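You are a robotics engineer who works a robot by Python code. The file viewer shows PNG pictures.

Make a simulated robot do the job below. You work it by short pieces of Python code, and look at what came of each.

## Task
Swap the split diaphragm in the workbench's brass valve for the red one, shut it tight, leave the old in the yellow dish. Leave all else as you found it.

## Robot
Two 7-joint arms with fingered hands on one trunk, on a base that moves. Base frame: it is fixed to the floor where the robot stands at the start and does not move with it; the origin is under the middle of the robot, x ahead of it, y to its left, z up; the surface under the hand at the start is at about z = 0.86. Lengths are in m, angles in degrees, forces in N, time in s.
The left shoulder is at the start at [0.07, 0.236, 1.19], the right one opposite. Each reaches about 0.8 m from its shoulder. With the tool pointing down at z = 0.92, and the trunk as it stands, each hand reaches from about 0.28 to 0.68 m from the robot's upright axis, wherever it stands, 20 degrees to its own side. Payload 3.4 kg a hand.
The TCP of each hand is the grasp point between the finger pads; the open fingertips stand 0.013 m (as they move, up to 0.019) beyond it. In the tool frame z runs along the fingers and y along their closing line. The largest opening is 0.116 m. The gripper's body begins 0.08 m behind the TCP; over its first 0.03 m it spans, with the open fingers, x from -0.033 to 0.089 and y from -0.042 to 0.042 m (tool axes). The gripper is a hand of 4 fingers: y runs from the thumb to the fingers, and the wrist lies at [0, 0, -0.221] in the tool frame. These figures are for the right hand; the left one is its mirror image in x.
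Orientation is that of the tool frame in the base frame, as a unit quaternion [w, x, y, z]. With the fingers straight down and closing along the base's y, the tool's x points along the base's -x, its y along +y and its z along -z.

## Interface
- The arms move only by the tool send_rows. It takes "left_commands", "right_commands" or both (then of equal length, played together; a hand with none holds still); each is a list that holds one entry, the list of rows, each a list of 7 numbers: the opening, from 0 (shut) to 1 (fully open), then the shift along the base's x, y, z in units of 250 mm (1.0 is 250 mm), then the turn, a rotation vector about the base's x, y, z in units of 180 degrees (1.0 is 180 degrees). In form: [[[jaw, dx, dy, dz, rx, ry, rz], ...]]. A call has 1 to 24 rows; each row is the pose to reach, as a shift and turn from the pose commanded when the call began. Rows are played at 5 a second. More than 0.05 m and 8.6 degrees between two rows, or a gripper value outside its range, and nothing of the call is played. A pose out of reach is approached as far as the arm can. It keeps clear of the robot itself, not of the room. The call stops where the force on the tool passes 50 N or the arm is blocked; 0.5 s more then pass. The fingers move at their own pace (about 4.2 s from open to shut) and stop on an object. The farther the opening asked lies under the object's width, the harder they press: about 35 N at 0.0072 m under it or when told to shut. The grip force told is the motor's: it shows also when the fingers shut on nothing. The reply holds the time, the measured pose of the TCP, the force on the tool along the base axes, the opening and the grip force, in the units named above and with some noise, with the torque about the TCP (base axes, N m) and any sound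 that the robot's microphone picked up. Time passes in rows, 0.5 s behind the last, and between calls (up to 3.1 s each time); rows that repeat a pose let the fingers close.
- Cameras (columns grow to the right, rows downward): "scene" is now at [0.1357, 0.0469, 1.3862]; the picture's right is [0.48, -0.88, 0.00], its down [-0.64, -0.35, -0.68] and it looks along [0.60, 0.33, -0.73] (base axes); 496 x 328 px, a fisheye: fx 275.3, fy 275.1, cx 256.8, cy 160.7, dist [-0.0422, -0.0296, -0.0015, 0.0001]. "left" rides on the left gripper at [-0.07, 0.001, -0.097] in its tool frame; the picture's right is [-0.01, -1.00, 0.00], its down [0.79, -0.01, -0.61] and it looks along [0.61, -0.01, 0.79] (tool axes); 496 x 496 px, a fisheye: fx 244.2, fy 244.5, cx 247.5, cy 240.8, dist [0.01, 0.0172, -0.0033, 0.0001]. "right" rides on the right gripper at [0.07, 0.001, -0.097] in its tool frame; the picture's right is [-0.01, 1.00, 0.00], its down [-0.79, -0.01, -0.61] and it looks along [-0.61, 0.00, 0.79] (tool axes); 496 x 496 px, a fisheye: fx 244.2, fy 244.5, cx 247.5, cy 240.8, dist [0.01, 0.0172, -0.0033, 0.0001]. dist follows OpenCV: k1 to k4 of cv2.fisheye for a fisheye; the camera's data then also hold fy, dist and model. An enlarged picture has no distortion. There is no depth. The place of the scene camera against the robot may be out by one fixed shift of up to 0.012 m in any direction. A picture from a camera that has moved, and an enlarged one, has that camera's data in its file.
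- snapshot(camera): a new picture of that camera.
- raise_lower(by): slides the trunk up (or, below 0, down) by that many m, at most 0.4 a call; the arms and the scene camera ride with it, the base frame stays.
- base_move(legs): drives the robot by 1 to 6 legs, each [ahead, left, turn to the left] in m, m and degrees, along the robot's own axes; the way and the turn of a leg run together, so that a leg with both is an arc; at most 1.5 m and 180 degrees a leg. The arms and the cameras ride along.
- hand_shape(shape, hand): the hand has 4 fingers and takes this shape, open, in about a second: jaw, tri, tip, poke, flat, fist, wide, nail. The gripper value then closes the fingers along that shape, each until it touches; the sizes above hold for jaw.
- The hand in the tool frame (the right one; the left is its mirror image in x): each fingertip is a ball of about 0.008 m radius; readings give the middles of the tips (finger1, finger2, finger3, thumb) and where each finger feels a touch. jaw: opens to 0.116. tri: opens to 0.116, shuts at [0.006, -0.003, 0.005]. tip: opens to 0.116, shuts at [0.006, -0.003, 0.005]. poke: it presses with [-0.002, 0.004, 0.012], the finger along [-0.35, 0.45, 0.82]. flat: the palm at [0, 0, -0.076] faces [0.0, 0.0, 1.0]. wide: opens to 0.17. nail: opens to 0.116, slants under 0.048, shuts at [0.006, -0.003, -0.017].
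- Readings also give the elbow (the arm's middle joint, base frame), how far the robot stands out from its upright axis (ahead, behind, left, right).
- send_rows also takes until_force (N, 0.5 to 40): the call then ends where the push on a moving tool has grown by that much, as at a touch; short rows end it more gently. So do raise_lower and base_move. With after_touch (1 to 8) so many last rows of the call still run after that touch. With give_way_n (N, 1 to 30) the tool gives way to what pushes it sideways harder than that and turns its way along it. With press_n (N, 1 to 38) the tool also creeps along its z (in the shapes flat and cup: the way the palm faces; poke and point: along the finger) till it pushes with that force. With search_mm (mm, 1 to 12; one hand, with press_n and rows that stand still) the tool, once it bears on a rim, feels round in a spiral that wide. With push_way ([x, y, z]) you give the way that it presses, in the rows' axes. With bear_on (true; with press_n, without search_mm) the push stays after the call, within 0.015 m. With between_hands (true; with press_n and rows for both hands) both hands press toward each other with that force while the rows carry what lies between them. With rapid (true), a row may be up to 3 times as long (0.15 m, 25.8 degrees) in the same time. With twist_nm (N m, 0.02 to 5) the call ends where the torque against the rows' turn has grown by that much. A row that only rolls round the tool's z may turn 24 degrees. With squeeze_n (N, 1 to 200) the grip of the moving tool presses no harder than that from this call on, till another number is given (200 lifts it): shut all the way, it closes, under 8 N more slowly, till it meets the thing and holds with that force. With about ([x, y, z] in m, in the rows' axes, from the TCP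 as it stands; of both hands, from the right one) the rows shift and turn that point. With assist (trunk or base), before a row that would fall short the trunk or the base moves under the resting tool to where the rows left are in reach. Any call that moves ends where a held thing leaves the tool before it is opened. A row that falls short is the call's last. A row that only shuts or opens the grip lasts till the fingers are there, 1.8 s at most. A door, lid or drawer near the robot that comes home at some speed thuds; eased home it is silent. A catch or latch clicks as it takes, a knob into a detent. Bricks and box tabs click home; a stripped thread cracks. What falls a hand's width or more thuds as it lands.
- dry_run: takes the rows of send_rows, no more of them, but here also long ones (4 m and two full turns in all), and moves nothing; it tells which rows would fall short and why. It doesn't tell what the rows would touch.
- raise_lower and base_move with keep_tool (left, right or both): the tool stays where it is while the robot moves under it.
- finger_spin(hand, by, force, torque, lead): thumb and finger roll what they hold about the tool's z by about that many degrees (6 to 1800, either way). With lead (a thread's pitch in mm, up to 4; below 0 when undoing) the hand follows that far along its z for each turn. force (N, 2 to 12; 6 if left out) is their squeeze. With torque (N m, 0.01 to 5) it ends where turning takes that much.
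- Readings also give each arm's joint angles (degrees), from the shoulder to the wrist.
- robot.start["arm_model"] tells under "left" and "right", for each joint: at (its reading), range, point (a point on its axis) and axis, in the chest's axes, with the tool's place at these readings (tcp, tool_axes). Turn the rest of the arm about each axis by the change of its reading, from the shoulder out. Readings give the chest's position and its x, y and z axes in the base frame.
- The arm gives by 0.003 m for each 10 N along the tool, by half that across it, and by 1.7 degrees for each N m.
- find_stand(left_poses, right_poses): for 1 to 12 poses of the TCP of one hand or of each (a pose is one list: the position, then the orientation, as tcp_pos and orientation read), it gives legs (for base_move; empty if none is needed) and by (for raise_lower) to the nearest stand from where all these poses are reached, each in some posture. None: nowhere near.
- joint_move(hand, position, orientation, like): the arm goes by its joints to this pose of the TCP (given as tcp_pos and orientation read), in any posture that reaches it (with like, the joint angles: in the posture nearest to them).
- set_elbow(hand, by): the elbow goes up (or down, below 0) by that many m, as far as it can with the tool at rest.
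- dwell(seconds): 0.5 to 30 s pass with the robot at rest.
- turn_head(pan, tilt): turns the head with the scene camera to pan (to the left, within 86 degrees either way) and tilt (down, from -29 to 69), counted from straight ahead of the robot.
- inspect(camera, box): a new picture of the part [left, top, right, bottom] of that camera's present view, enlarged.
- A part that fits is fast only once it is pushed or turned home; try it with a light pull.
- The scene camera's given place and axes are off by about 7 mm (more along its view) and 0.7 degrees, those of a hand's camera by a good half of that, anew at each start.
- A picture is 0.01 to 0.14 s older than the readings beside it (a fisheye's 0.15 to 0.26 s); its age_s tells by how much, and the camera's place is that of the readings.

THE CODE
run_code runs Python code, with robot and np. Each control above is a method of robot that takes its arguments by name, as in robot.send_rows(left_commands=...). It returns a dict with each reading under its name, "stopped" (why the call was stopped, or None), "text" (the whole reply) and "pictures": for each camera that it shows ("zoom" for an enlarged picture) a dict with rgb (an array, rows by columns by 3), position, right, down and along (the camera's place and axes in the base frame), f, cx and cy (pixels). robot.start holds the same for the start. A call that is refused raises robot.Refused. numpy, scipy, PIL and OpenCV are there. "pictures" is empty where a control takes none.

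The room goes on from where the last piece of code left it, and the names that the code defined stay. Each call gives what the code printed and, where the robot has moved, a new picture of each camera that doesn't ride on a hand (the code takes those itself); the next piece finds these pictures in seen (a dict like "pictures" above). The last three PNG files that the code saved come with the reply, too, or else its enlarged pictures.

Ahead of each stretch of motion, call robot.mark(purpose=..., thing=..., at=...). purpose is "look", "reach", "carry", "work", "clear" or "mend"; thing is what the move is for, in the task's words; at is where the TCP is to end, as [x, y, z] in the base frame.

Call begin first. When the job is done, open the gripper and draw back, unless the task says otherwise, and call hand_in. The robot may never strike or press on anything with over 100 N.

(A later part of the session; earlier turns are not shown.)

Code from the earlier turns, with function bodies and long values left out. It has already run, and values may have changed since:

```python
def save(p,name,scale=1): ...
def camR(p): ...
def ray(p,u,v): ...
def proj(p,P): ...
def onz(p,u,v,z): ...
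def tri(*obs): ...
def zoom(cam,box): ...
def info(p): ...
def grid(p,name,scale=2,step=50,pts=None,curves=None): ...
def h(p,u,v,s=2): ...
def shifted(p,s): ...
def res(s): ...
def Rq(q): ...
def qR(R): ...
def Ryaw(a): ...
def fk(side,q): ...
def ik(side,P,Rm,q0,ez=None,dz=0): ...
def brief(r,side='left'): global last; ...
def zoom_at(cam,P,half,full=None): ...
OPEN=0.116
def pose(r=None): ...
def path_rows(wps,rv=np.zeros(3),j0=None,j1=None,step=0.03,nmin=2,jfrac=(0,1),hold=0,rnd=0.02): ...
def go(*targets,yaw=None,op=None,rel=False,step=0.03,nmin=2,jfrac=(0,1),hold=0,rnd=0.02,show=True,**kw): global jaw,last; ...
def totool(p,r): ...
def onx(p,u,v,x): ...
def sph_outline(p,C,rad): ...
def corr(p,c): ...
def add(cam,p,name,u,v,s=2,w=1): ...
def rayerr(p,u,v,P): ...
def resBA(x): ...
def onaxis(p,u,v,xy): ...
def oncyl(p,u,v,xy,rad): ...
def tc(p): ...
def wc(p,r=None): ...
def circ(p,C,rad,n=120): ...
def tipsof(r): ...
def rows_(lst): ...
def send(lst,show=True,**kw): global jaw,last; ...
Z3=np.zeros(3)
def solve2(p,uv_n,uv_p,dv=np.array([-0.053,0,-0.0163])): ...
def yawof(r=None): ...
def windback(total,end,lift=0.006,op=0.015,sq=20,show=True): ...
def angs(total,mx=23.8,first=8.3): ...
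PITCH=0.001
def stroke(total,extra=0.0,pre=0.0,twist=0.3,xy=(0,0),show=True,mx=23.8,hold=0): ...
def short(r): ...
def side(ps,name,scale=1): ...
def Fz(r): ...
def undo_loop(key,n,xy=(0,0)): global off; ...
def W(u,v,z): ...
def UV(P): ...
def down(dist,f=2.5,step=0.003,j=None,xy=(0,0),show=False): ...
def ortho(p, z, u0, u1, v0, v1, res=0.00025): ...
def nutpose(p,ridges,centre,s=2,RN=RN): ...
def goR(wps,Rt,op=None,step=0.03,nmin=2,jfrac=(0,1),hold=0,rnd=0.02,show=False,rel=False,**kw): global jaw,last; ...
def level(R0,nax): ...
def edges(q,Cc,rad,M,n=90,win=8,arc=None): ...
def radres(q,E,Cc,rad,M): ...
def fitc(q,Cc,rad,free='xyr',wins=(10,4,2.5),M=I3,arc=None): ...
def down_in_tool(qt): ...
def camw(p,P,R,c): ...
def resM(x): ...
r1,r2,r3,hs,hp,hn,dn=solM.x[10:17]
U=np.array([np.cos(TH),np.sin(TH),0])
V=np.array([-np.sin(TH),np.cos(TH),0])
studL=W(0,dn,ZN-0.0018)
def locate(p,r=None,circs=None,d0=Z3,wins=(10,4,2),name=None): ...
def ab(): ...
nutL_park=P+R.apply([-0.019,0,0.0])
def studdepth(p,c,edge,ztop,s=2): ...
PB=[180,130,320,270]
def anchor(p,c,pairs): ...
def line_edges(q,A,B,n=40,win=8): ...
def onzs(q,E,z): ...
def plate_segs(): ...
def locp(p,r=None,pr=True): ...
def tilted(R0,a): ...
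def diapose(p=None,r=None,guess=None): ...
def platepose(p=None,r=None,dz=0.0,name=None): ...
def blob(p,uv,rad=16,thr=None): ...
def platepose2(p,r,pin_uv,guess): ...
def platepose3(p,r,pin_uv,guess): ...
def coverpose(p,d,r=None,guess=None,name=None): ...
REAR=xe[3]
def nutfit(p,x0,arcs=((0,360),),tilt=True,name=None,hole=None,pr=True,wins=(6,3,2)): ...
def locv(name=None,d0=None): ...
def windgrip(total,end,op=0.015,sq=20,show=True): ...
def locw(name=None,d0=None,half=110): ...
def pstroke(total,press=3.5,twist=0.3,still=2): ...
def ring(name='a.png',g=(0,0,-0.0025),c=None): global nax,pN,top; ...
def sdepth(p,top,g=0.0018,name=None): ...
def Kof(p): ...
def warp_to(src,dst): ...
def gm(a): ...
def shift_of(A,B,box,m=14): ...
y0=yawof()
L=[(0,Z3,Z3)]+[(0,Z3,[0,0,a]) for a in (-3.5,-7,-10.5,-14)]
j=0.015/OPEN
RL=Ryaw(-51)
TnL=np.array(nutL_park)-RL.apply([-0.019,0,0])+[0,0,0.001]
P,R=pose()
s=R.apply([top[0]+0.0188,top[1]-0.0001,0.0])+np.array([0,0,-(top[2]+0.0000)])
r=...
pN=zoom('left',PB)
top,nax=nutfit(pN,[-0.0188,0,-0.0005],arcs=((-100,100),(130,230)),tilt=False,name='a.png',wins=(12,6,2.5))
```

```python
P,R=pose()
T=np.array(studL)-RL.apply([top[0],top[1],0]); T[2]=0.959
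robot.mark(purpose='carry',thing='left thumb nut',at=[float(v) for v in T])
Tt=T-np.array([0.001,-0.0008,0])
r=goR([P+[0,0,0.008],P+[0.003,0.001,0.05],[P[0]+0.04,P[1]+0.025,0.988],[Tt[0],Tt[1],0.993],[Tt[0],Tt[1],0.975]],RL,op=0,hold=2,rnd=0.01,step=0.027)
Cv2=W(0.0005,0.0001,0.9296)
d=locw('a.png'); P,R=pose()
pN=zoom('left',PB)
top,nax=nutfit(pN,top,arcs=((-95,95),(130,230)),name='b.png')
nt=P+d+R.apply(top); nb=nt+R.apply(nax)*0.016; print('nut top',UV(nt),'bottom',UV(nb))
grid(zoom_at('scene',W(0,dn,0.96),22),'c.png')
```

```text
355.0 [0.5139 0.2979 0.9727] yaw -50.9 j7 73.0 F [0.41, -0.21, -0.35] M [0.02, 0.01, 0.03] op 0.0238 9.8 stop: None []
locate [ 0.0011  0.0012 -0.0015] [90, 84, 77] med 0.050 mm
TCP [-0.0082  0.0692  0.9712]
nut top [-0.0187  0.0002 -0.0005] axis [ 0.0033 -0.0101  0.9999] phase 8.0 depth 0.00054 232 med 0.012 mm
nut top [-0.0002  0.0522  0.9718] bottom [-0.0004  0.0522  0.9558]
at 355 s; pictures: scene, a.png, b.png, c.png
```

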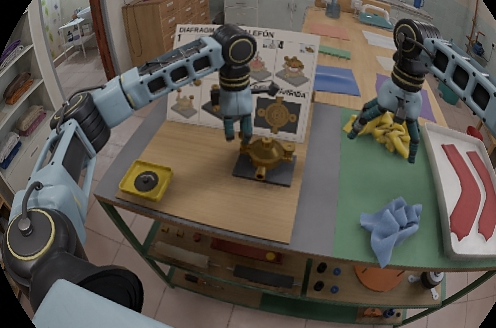

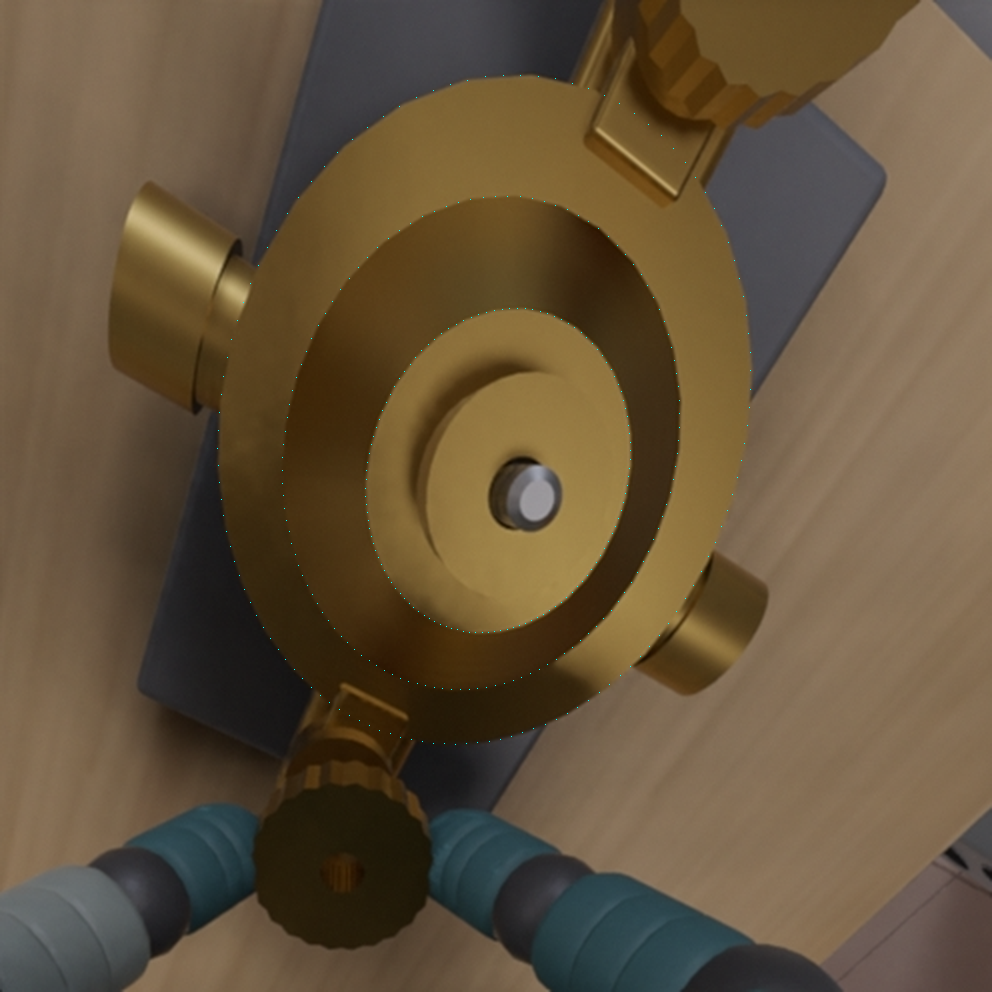

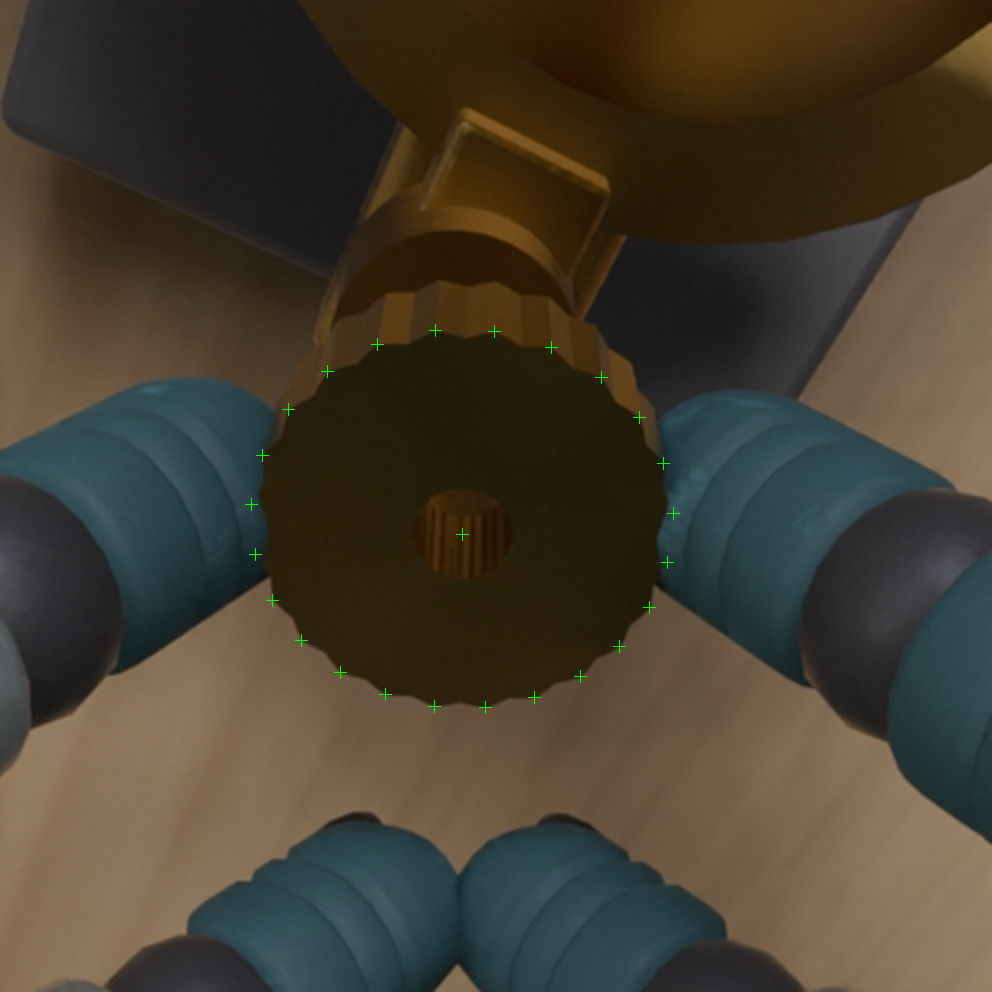

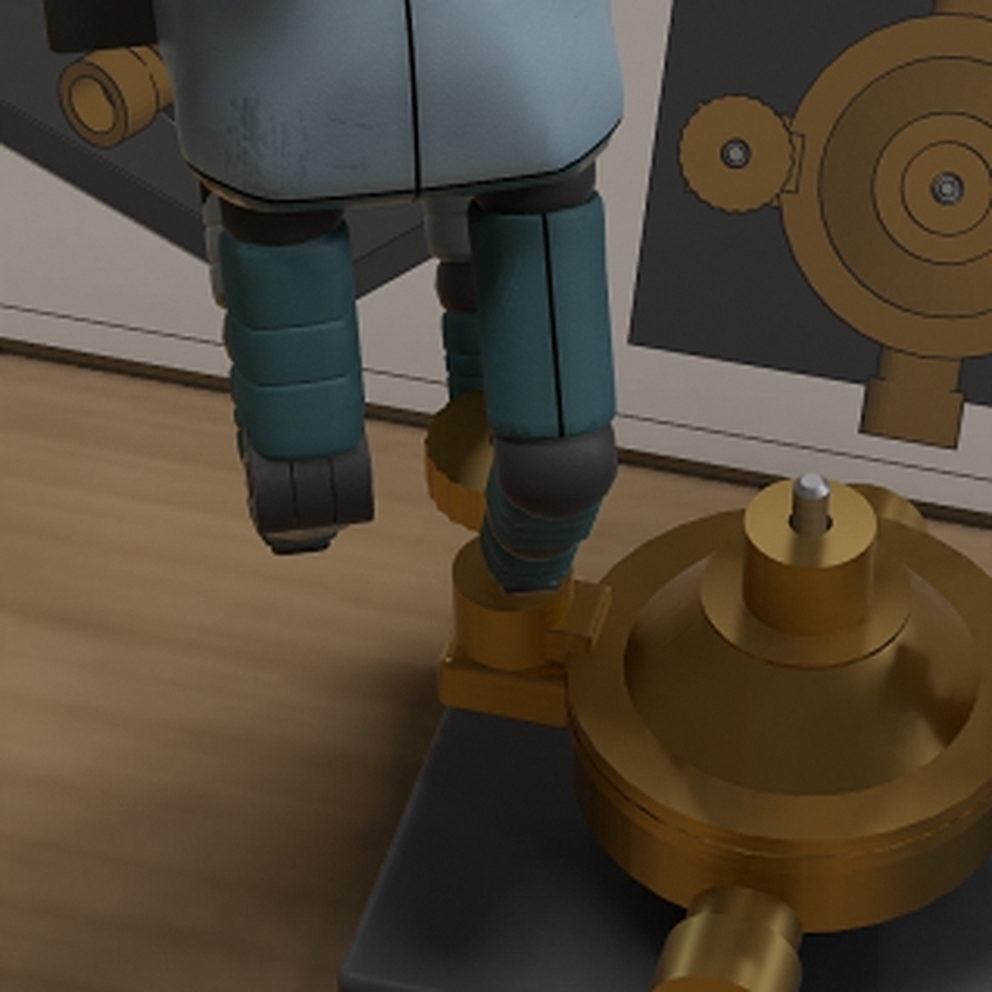

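```python
q=shifted(wc(pN),d); print('ear near edge pts',[ (UV(onz(*h(q,*uv),0.9398))[:2]-[0.0007,dn]) for uv in ((462,231),(380,257),(545,272))], REAR)
xy=0.0002*U[:2]+0.0002*V[:2]
r=down(0.015,f=4,xy=xy,show=True)
d=locw(None,d0=d); P,R=pose()
pN=zoom('left',PB)
top,nax=nutfit(pN,top,arcs=((-95,95),(130,230)),name='a.png'); print('nut top',UV(P+d+R.apply(top)))
grid(zoom_at('scene',W(0,dn,0.96),22),'b.png')
```

```text
ear near edge pts [array([ 0.0037, -0.0098]), array([ 0.0088, -0.005 ]), array([-0.0039, -0.0097])] 0.010635031488233974
clock: 356.4
left_tcp_pos: [0.5155, 0.2999, 0.9603]
left_orientation: [0.001, 0.43, 0.903, 0.0]
left_force: [0.9, 1.2, 2.3]
left_moment: [-0.01, -0.02, 0.04]
left_opening: 0.0239
left_finger_force: 9.9
left_shape: tip
left_fingertips: [[-0.0189, 0.019, 0.0044], [0.0194, 0.0073, 0.0001], [0.0187, -0.0068, 0.0006], [-0.0182, -0.0187, 0.0027]]
left_touch: [[-0.019, 0.0143, 0.0039], -, -, [-0.0172, -0.0145, 0.0037]]
left_joint angles: [70.6, 54.1, -65.4, 91.1, 78.7, -98.5, 72.7]
left_elbow: [0.2441, 0.4438, 1.1391]
left joints allow a turn about the tool's z of: [240.0, -100.0]
robot x, y, heading: [0.0019, 0.001, -0.1]
chest position: [0.0039, 0.0012, 1.1926]
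locate [-0.0003 -0.0003 -0.0008] [90, 85, 76] med 0.047 mm
TCP [-0.008   0.0696  0.9595]
nut top [-0.0187  0.0001 -0.0008] axis [ 0.0017 -0.0036  1.    ] phase 8.1 depth 0.00054 239 med 0.012 mm
nut top [0.     0.0527 0.9603]
at 356 s; pictures: scene, a.png, b.png
```

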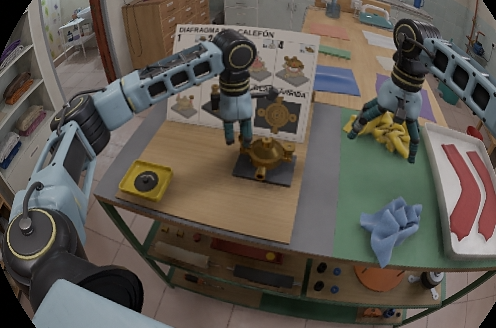

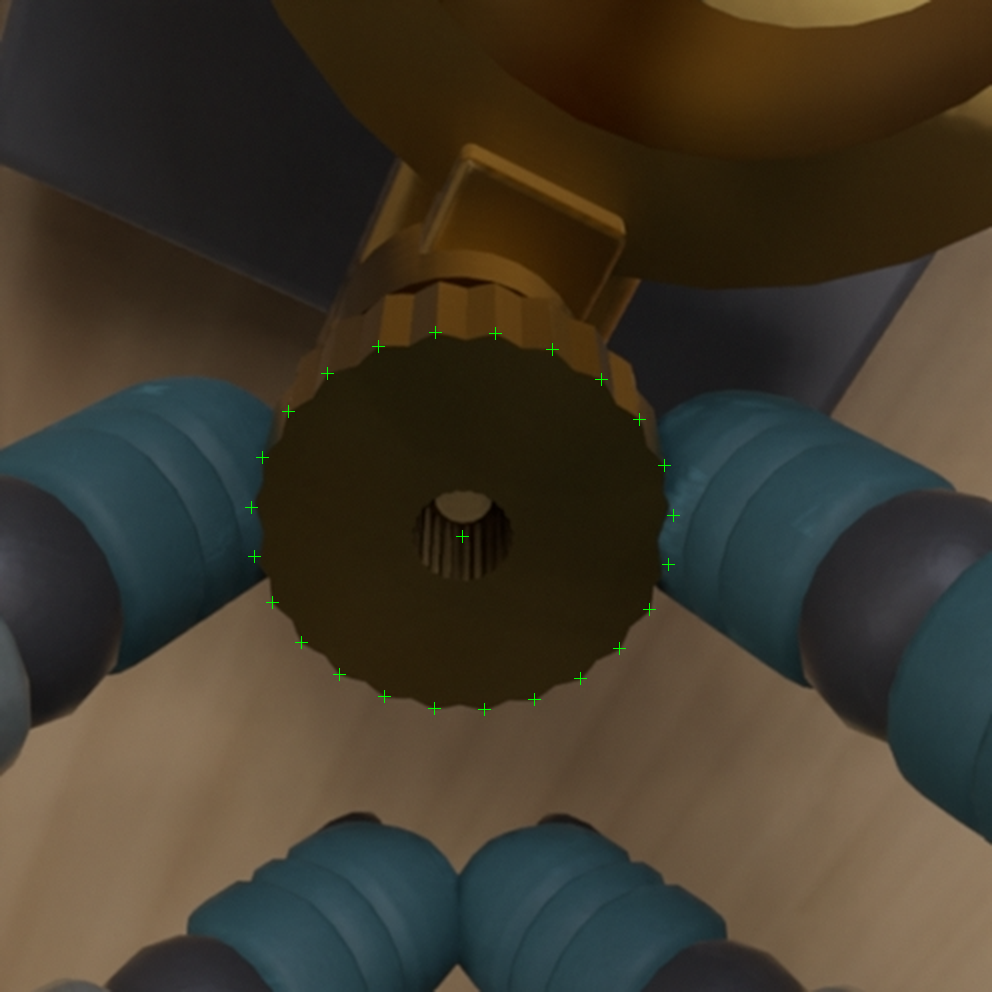

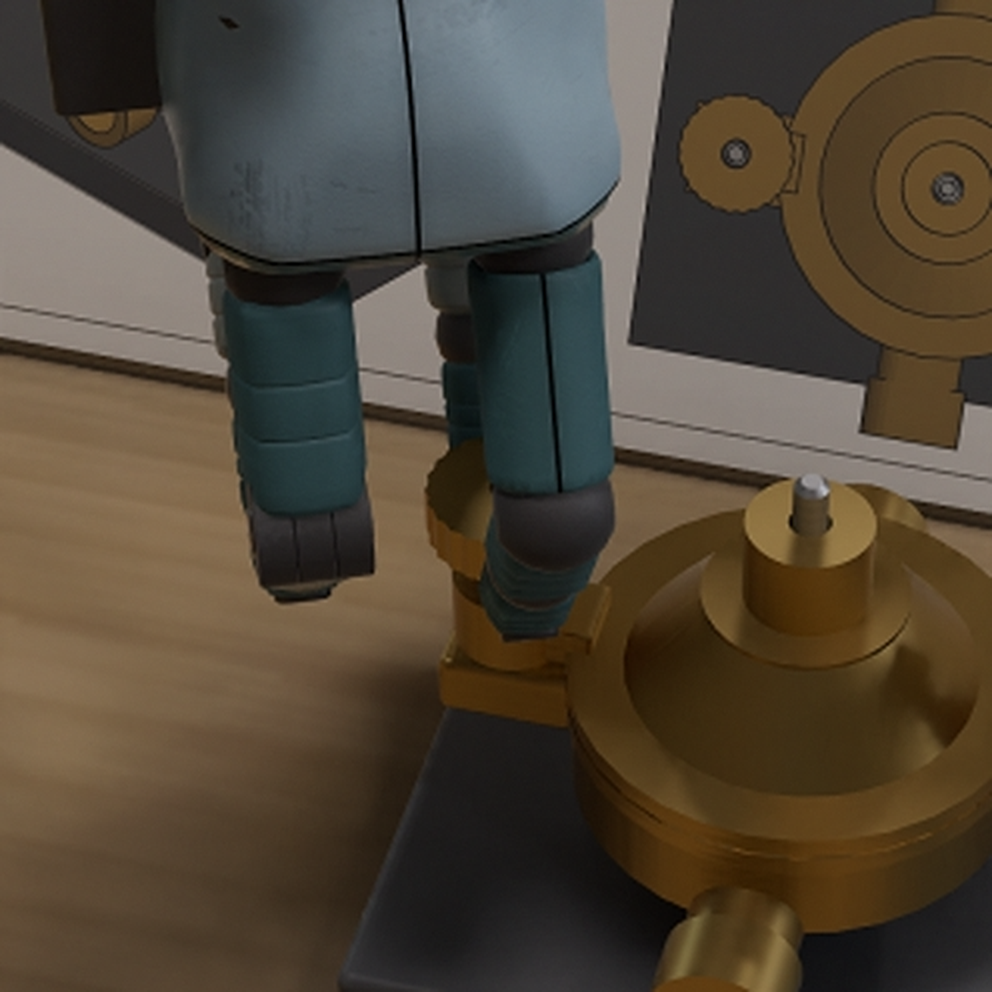

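```python
P,R=pose()
print('depth before',studdepth(pN,(462,536),(463,523),top[2])); pN0=pN; top0=top.copy()
robot.mark(purpose='work',thing='left thumb nut',at=[float(v) for v in (np.array(studL)-Ryaw(-101).apply([top[0],top[1],0])+[0,0,0.005])])
abt=[float(v) for v in R.apply([top[0],top[1],0.005])]
L=[(0,[0.0001,0.0001,PITCH*a/360],[0,0,a]) for a in np.linspace(0,-50.4,7)[1:]]
r=send(L,about=abt,press_n=3,twist_nm=0.25)
d=locw(None,d0=d); P,R=pose()
pN=zoom('left',PB)
top,nax=nutfit(pN,top,arcs=((-95,95),(130,230)),name='a.png'); print('nut top',UV(P+d+R.apply(top)))
grid(zoom_at('scene',W(0,dn,0.96),22),'b.png')
```

```text
depth before 0.0056710473392375714
clock: 358.1
left_tcp_pos: [0.5317, 0.3031, 0.9615]
left_orientation: [0.0, 0.773, 0.634, -0.001]
left_force: [0.9, 0.2, 2.1]
left_moment: [-0.02, 0.01, 0.01]
left_opening: 0.0243
left_finger_force: 9.7
left_shape: tip
left_fingertips: [[-0.0189, 0.019, 0.0044], [0.0194, 0.0073, 0.0001], [0.0187, -0.0068, 0.0006], [-0.0176, -0.0204, 0.0034]]
left_touch: [[-0.0191, 0.0132, 0.0036], -, -, [-0.0173, -0.0134, 0.0021]]
left_joint angles: [72.1, 51.6, -66.3, 85.9, 78.2, -98.4, 19.9]
left_elbow: [0.2558, 0.4339, 1.1428]
left joints allow a turn about the tool's z of: [190.0, -150.0]
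robot x, y, heading: [0.0019, 0.001, -0.1]
chest position: [0.004, 0.0011, 1.1925]
locate [ 0.0002  0.0007 -0.0022] [86, 85, 76] med 0.075 mm
TCP [0.0092 0.0696 0.9593]
nut top [-0.0189  0.     -0.0014] axis [ 0.0015 -0.0065  1.    ] phase 6.9 depth 0.00054 244 med 0.014 mm
nut top [0.0011 0.0525 0.9607]
at 358 s; pictures: scene, a.png, b.png
```

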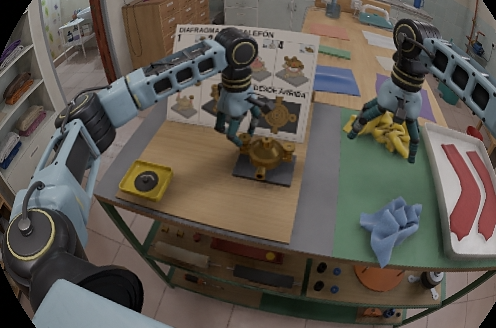

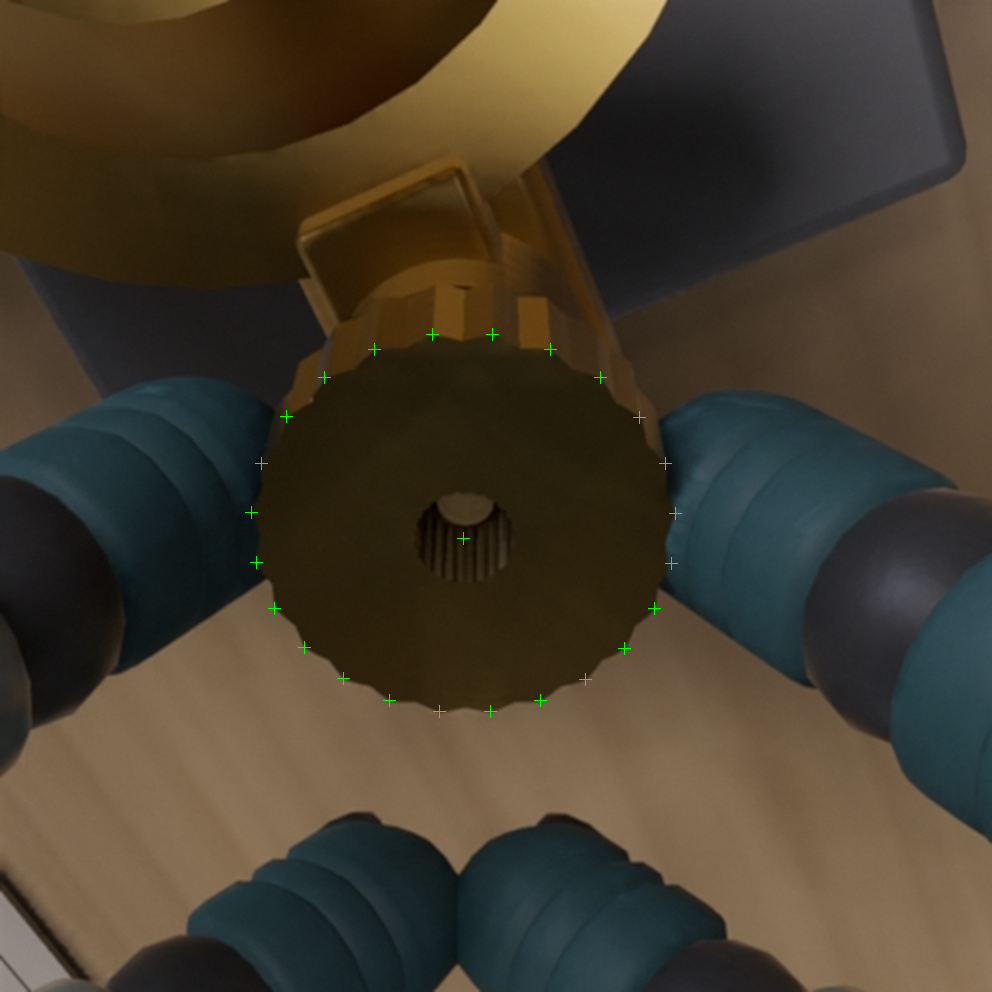

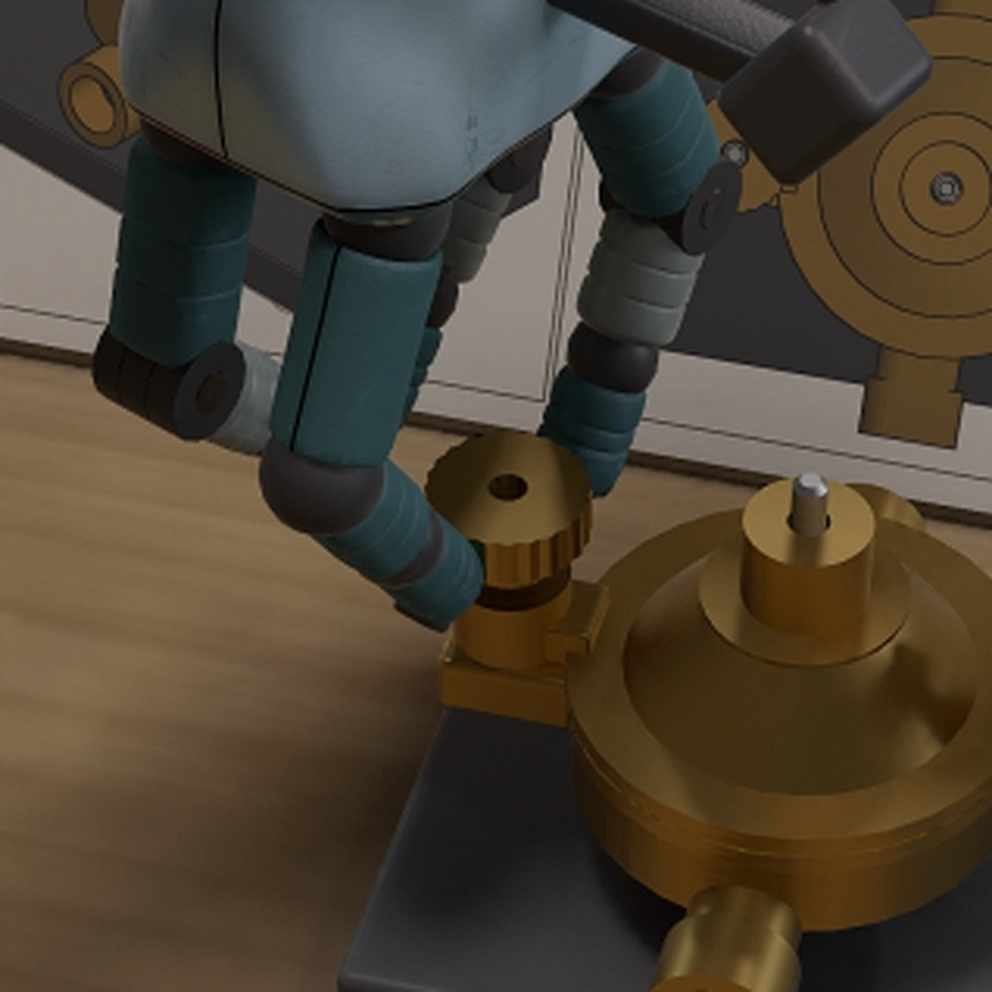

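```python
print('depth',studdepth(pN,(463,538),(465,526),top[2]))
P,R=pose()
robot.mark(purpose='work',thing='left thumb nut',at=[float(studL[0]),float(studL[1]),0.9533])
s=R.apply([top[0]-0.0002,top[1],0]); s[2]=0.0055; e=s*[1,1,0]+[0,0,-0.0008]
r=send([(0.036/OPEN,Z3,Z3),(0.036/OPEN,s*0.4,Z3),(0.033/OPEN,s*0.9,Z3),(0.026/OPEN,s,Z3),(0.015/OPEN,s,Z3),(0.011/OPEN,(s+e)/2,Z3),(0.007/OPEN,e,Z3),(0,e,Z3),(0,e,Z3),(0,e,Z3)],squeeze_n=20)
ring(); grid(zoom_at('scene',W(0,dn,0.96),22),'b.png')
```

```text
depth 0.005495862977929321
clock: 362.5
left_tcp_pos: [0.5272, 0.2858, 0.963]
left_orientation: [0.0, 0.773, 0.634, 0.001]
left_force: [0.1, -0.2, 11.0]
left_mean force: [-0.53, -0.02, 9.4]
left_moment: [-0.01, -0.03, 0.0]
left_opening: 0.0
left_finger_force: 19.5
left_shape: tip
left_fingertips: [[-0.0195, 0.003, 0.0028], [0.0192, 0.0021, 0.0021], [0.0187, -0.0044, 0.0037], [-0.0192, -0.0084, 0.0036]]
left_touch: [[-0.0163, 0.0003, 0.0029], -, -, -]
left_joint angles: [72.1, 50.1, -66.2, 87.5, 77.8, -99.1, 22.7]
left_elbow: [0.2585, 0.4268, 1.1416]
left joints allow a turn about the tool's z of: [190.0, -150.0]
robot x, y, heading: [0.0019, 0.001, -0.1]
chest position: [0.0025, 0.0006, 1.1926]
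nut top [-0.0073 -0.0023 -0.0116] axis [-0.1065  0.1903  0.9759] phase 10.4 depth 0.00038 19 med 0.021 mm
at 362 s; pictures: scene, a.png, b.png
```

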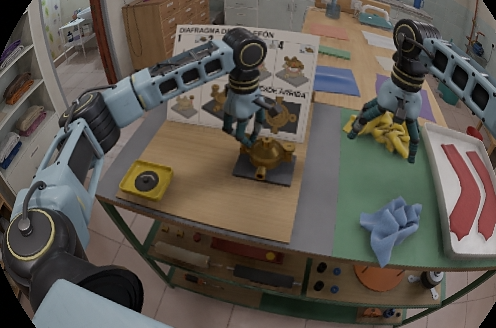

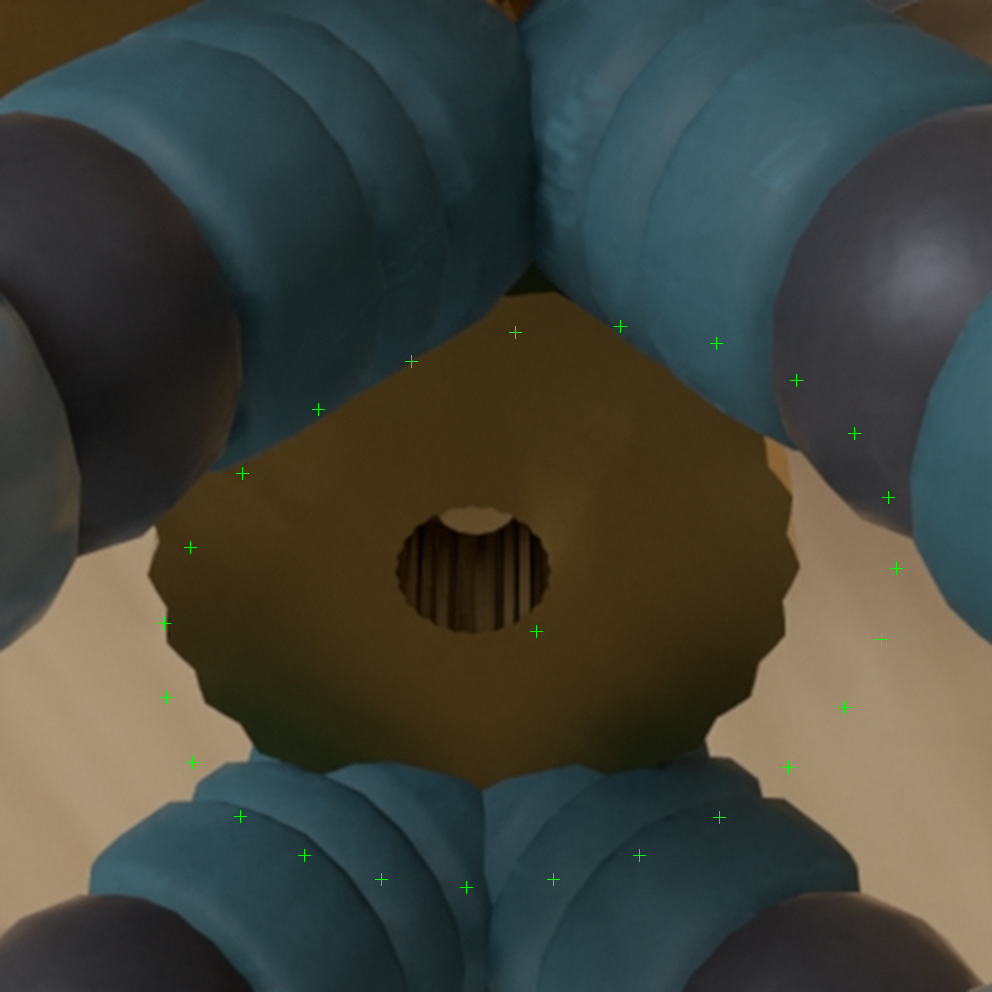

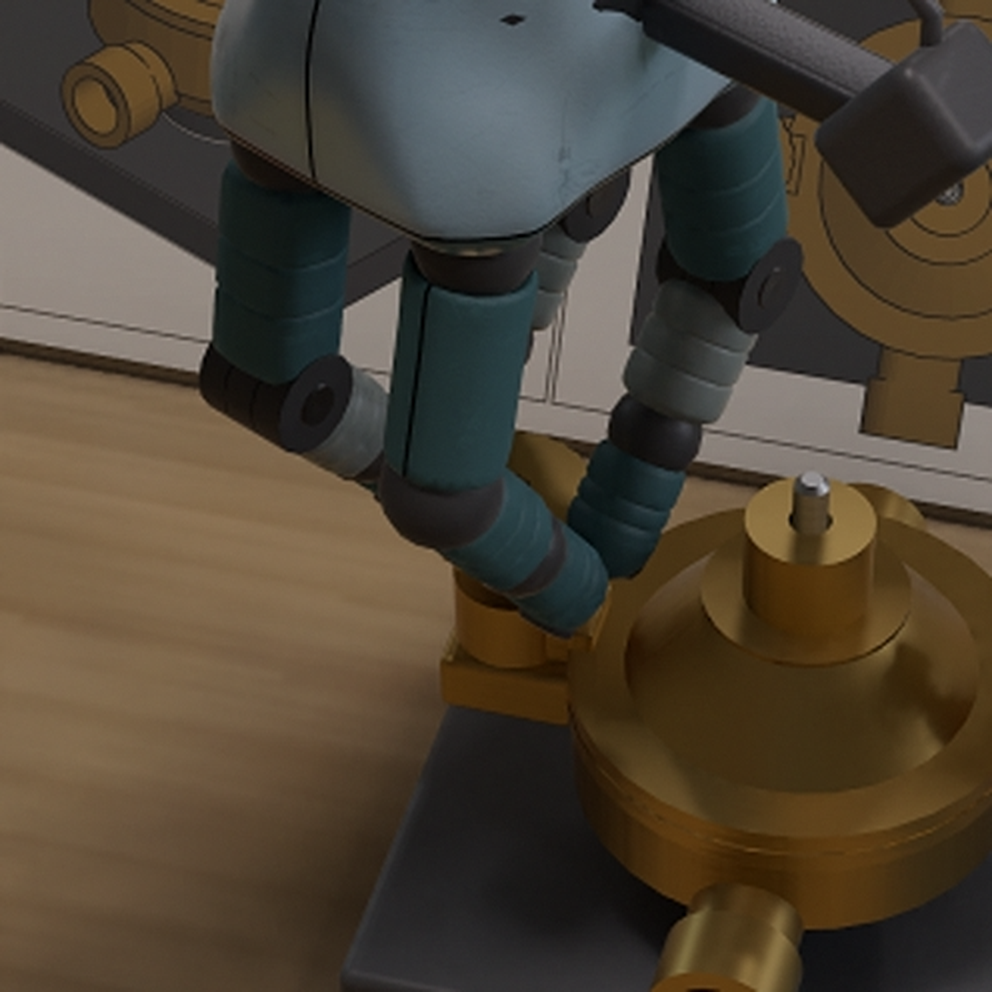

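```python
ring(None,c=(473,570)); print('depth',studdepth(pN,(473,570),(475,535),top[2]))
r=stroke(-187,pre=0.0014,twist=0.3)
ring('a.png',g=top); grid(zoom_at('scene',W(0,dn,0.96),22),'b.png')
```

```text
nut top [-0.0004  0.0002  0.0024] axis [-0.0004 -0.0063  1.    ] phase 13.3 depth 0.00054 97 med 0.008 mm
depth 0.005640165083429592
clock: 365.1
left_tcp_pos: [0.5254, 0.2857, 0.9631]
left_orientation: [-0.004, -0.585, 0.811, 0.0]
left_force: [-6.8, 0.9, 7.1]
left_moment: [0.05, 0.04, 0.0]
left_opening: 0.0
left_finger_force: 20.4
left_shape: tip
left_fingertips: [[-0.0188, 0.0043, 0.003], [0.019, 0.0005, 0.001], [0.0198, -0.0082, 0.0069], [-0.019, -0.0037, 0.0027]]
left_joint angles: [77.8, 51.3, -74.3, 87.1, 82.5, -95.9, -164.0]
left_elbow: [0.2587, 0.4313, 1.1598]
left joints allow a turn about the tool's z of: [0.0, -340.0]
robot x, y, heading: [0.0019, 0.0011, -0.1]
chest position: [0.0021, 0.002, 1.1919]
nut top [-0.0003 -0.0005  0.0018] axis [-0.0113 -0.0069  0.9999] phase 9.9 depth 0.00050 111 med 0.021 mm
at 365 s; pictures: scene, a.png, b.png
```

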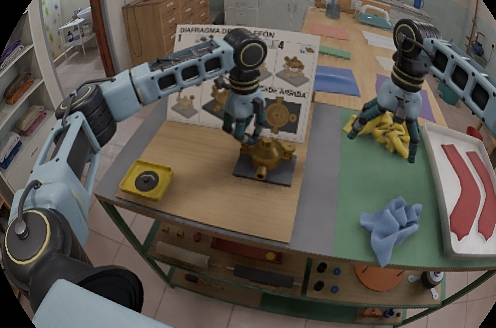

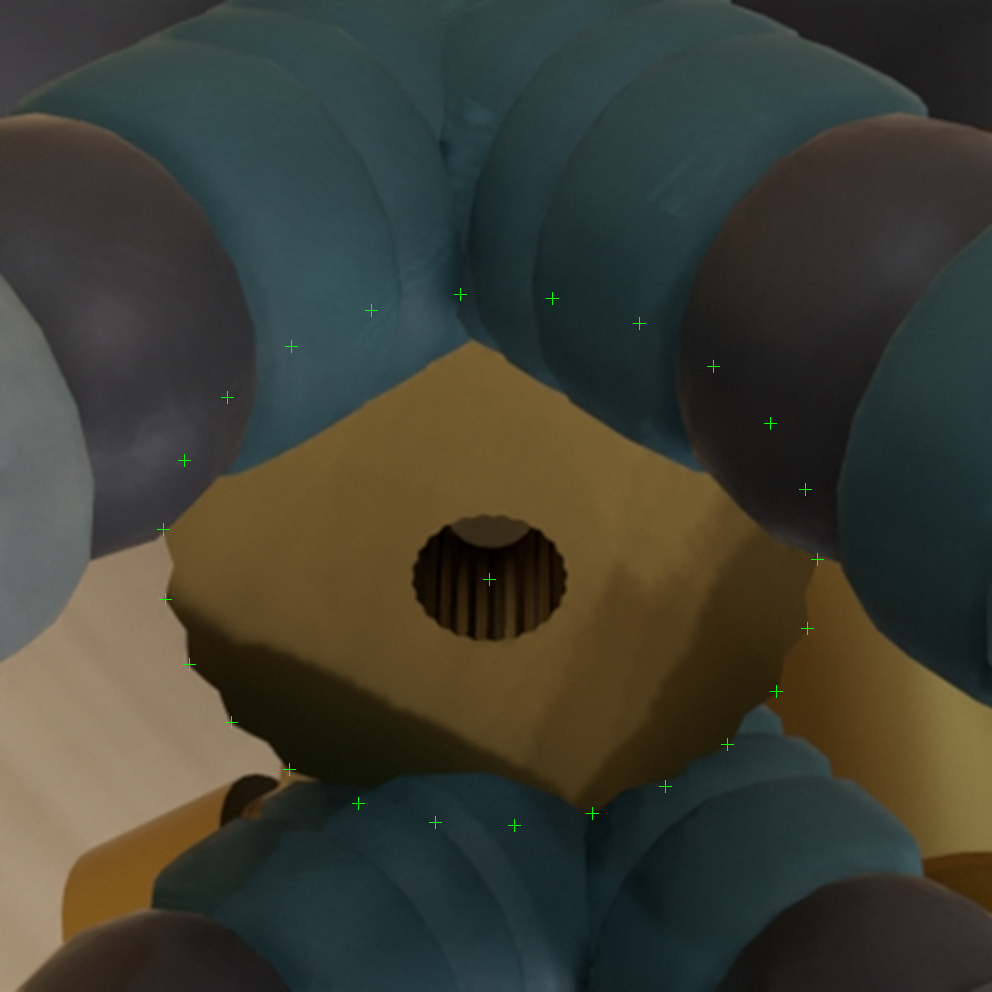

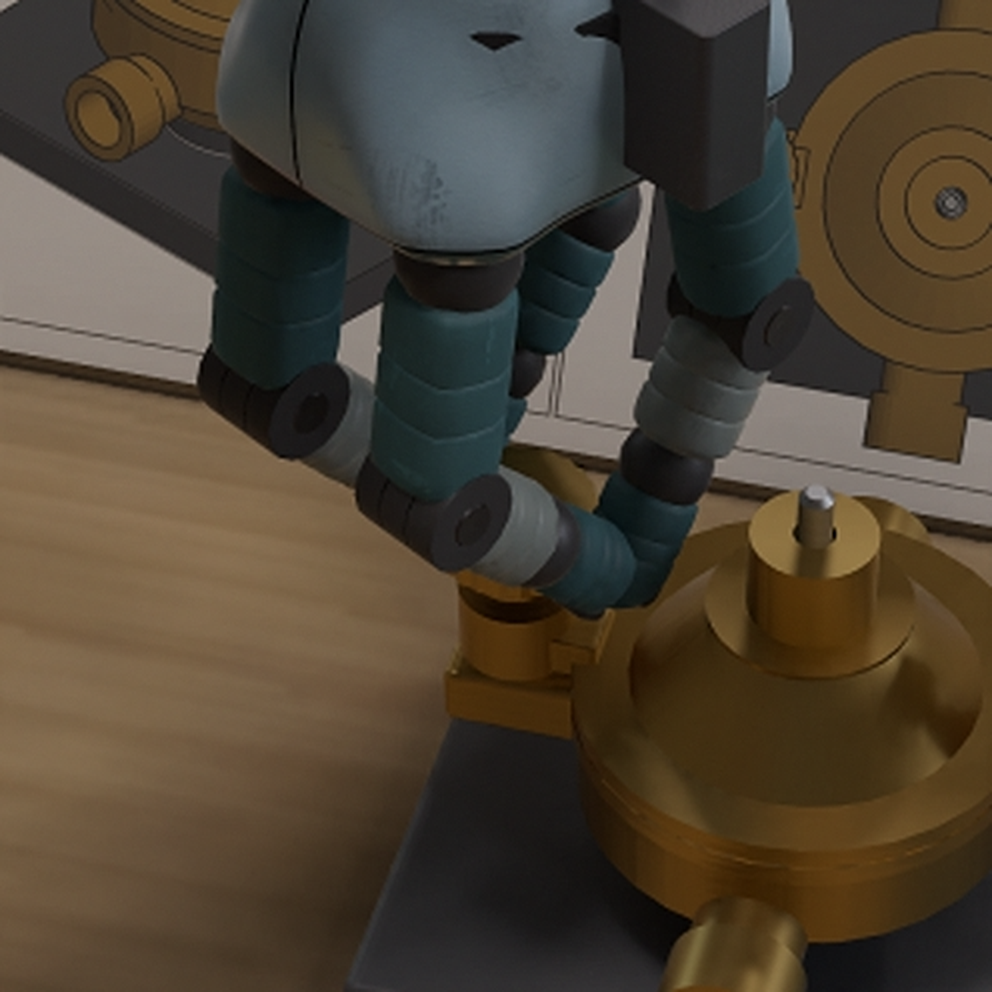

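```python
print('depth',studdepth(pN,(489,579),(490,548),top[2]))
def windback2(total,end,lift=0.007,op=0.015,sq=20,show=True):
    end=np.array(end,float);j=op/OPEN;up=np.array([end[0],end[1],lift])
    L=[(j*0.5,up*0.5,Z3),(j,up*0.9,Z3),(j,up,Z3)]
    A=angs(total)
    for i,a in enumerate(A):
        p=up if i<len(A)-1 else (up+end)/2
        L.append((j,p,[0,0,a]))
    L+=[(j*0.6,end,[0,0,total]),(0,end,[0,0,total]),(0,end,[0,0,total]),(0,end,[0,0,total])]
    return send(L,show=show,squeeze_n=sq,twist_nm=0.3)
r=windback2(332,[-0.0006,0.0001,-0.0023],lift=0.0052)
ring()
```

```text
depth 0.005273295958602711
clock: 371.2
left_tcp_pos: [0.5272, 0.284, 0.9559]
left_orientation: [-0.003, -0.37, 0.929, -0.001]
left_force: [-1.3, -4.4, -4.1]
left_mean force: [-0.53, -1.37, -0.53]
left_moment: [-0.02, -0.02, 0.0]
left_opening: 0.0
left_finger_force: 20.0
left_shape: tip
left_fingertips: [[-0.0183, 0.0051, 0.0049], [0.0193, 0.004, 0.0036], [0.0192, -0.0023, 0.0023], [-0.0194, -0.0008, 0.0008]]
left_joint angles: [66.5, 48.6, -59.0, 87.7, 74.0, -101.9, 166.8]
left_elbow: [0.2593, 0.428, 1.126]
left joints allow a turn about the tool's z of: [340.0, 0.0]
robot x, y, heading: [0.0019, 0.001, -0.1]
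chest position: [0.0045, 0.0016, 1.1917]
nut top [-0.0005  0.002  -0.005 ] axis [-0.0019 -0.0029  1.    ] phase 0.3 depth 0.00053 131 med 0.015 mm
at 371 s; pictures: scene, a.png
```

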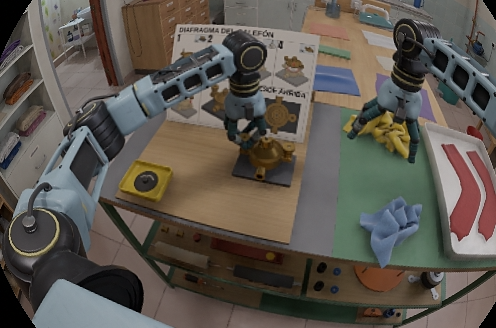

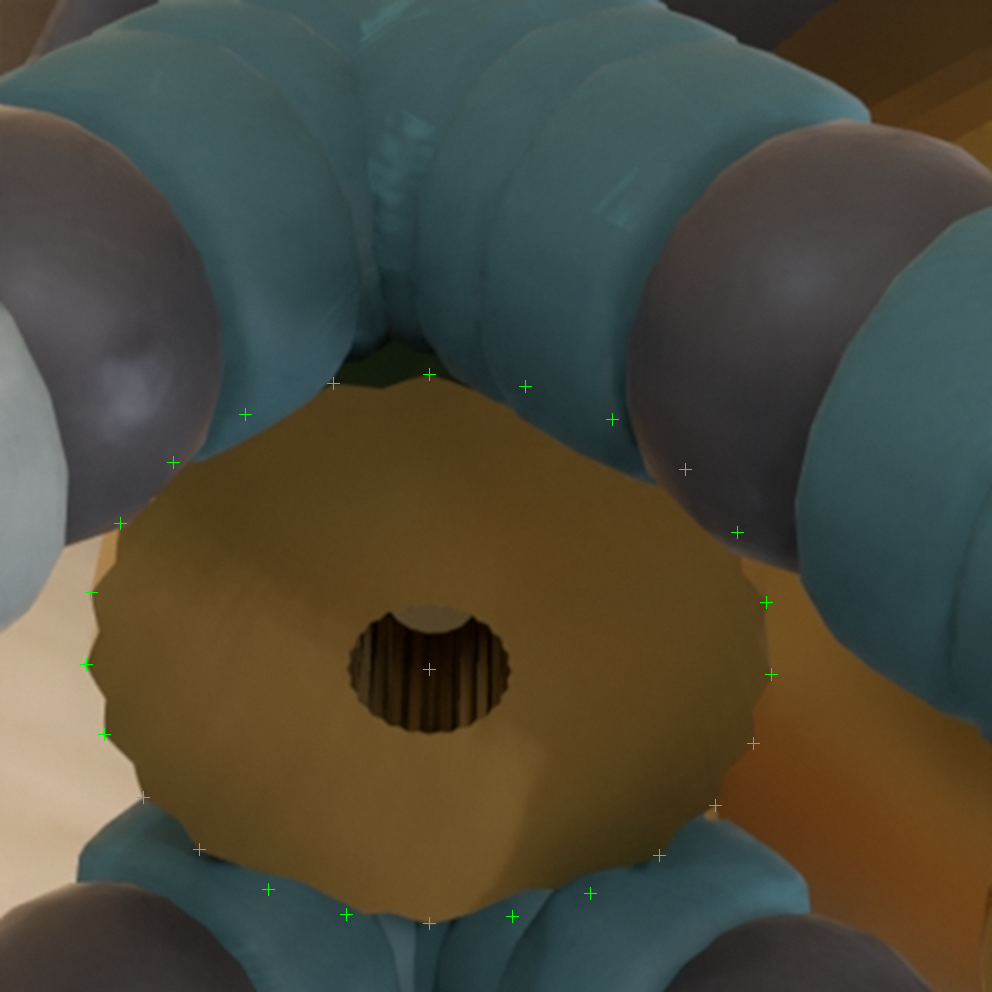

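```python
print('depth',studdepth(pN,(429,669),(432,634),top[2]))
r=stroke(-332,pre=0.0,twist=0.3,xy=(-0.0006,0.0007))
ring('a.png',g=(-0.0005,0.0005,-0.0045))
```

```text
depth 0.005165485781385534
clock: 374.9
left_tcp_pos: [0.5273, 0.2853, 0.9559]
left_orientation: [-0.004, -0.584, 0.812, 0.001]
left_force: [0.9, -3.7, -0.2]
left_moment: [0.01, 0.03, 0.02]
left_opening: 0.0
left_finger_force: 20.0
left_shape: tip
left_fingertips: [[-0.0187, 0.0079, 0.0053], [0.0193, 0.0009, 0.0027], [0.0188, -0.0085, 0.0056], [-0.0203, 0.001, 0.0002]]
left_joint angles: [75.9, 51.5, -72.6, 87.9, 81.3, -96.0, -163.9]
left_elbow: [0.2606, 0.4338, 1.1533]
left joints allow a turn about the tool's z of: [0.0, -340.0]
robot x, y, heading: [0.0019, 0.001, -0.1]
chest position: [0.0048, 0.0018, 1.192]
nut top [-0.0006  0.0001 -0.0041] axis [ 0.0001 -0.0172  0.9999] phase 0.6 depth 0.00054 123 med 0.011 mm
at 375 s; pictures: scene, a.png
```

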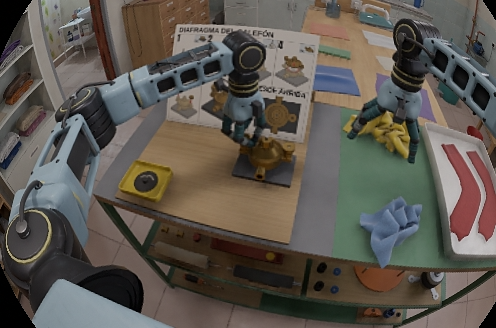

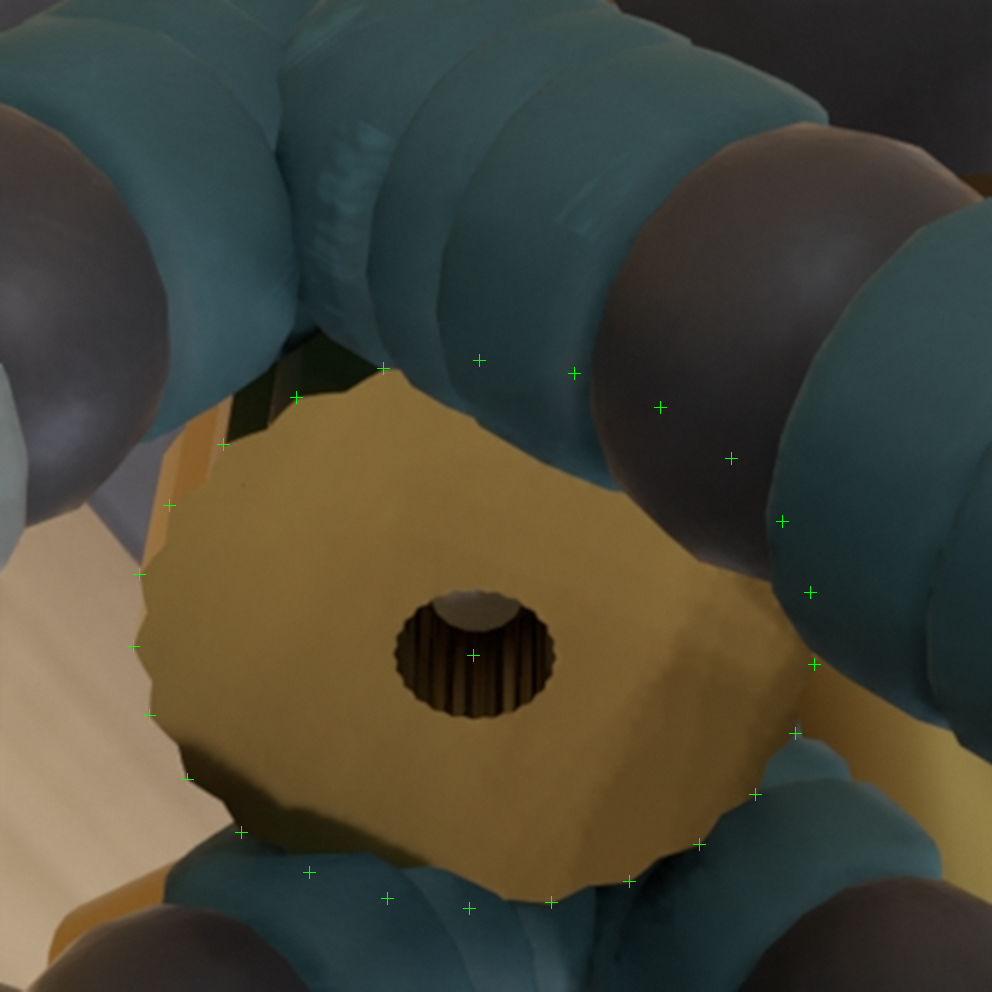

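```python
print('depth',studdepth(pN,(474,655),(476,631),top[2]))
r=windback2(332,[0,-0.0003,0.0016],lift=0.0085,show=False); short(r)
ring('a.png',g=(-0.0004,0.0007,-0.003))
if r['stopped'] is None and abs(top[2]+0.003)<0.0028:
    r=stroke(-332,twist=0.3,show=False); short(r)
    ring('b.png',g=(-0.0005,0.0002,top[2]))
```

```text
depth 0.004405672154401213
380.7 [0.5254 0.2866 0.9606] yaw 43.3 j7 166.8 F [-0.56, -0.92, 0.13] M [0.0, -0.07, -0.02] op 0.0025 14.9 stop: None []
nut top [-0.0015 -0.0007 -0.0045] axis [-0.1011  0.1221  0.9873] phase 14.3 depth 0.00049 61 med 0.035 mm
384.5 [0.5251 0.2858 0.9591] yaw 70.9 j7 -164.3 F [0.4, -2.2, 0.0] M [0.02, 0.02, 0.06] op 0.0001 20.0 stop: None []
nut top [ 0.0021 -0.     -0.0011] axis [0.0346 0.1153 0.9927] phase 7.7 depth 0.00026 37 med 0.039 mm
at 384 s; pictures: scene, a.png, b.png
```

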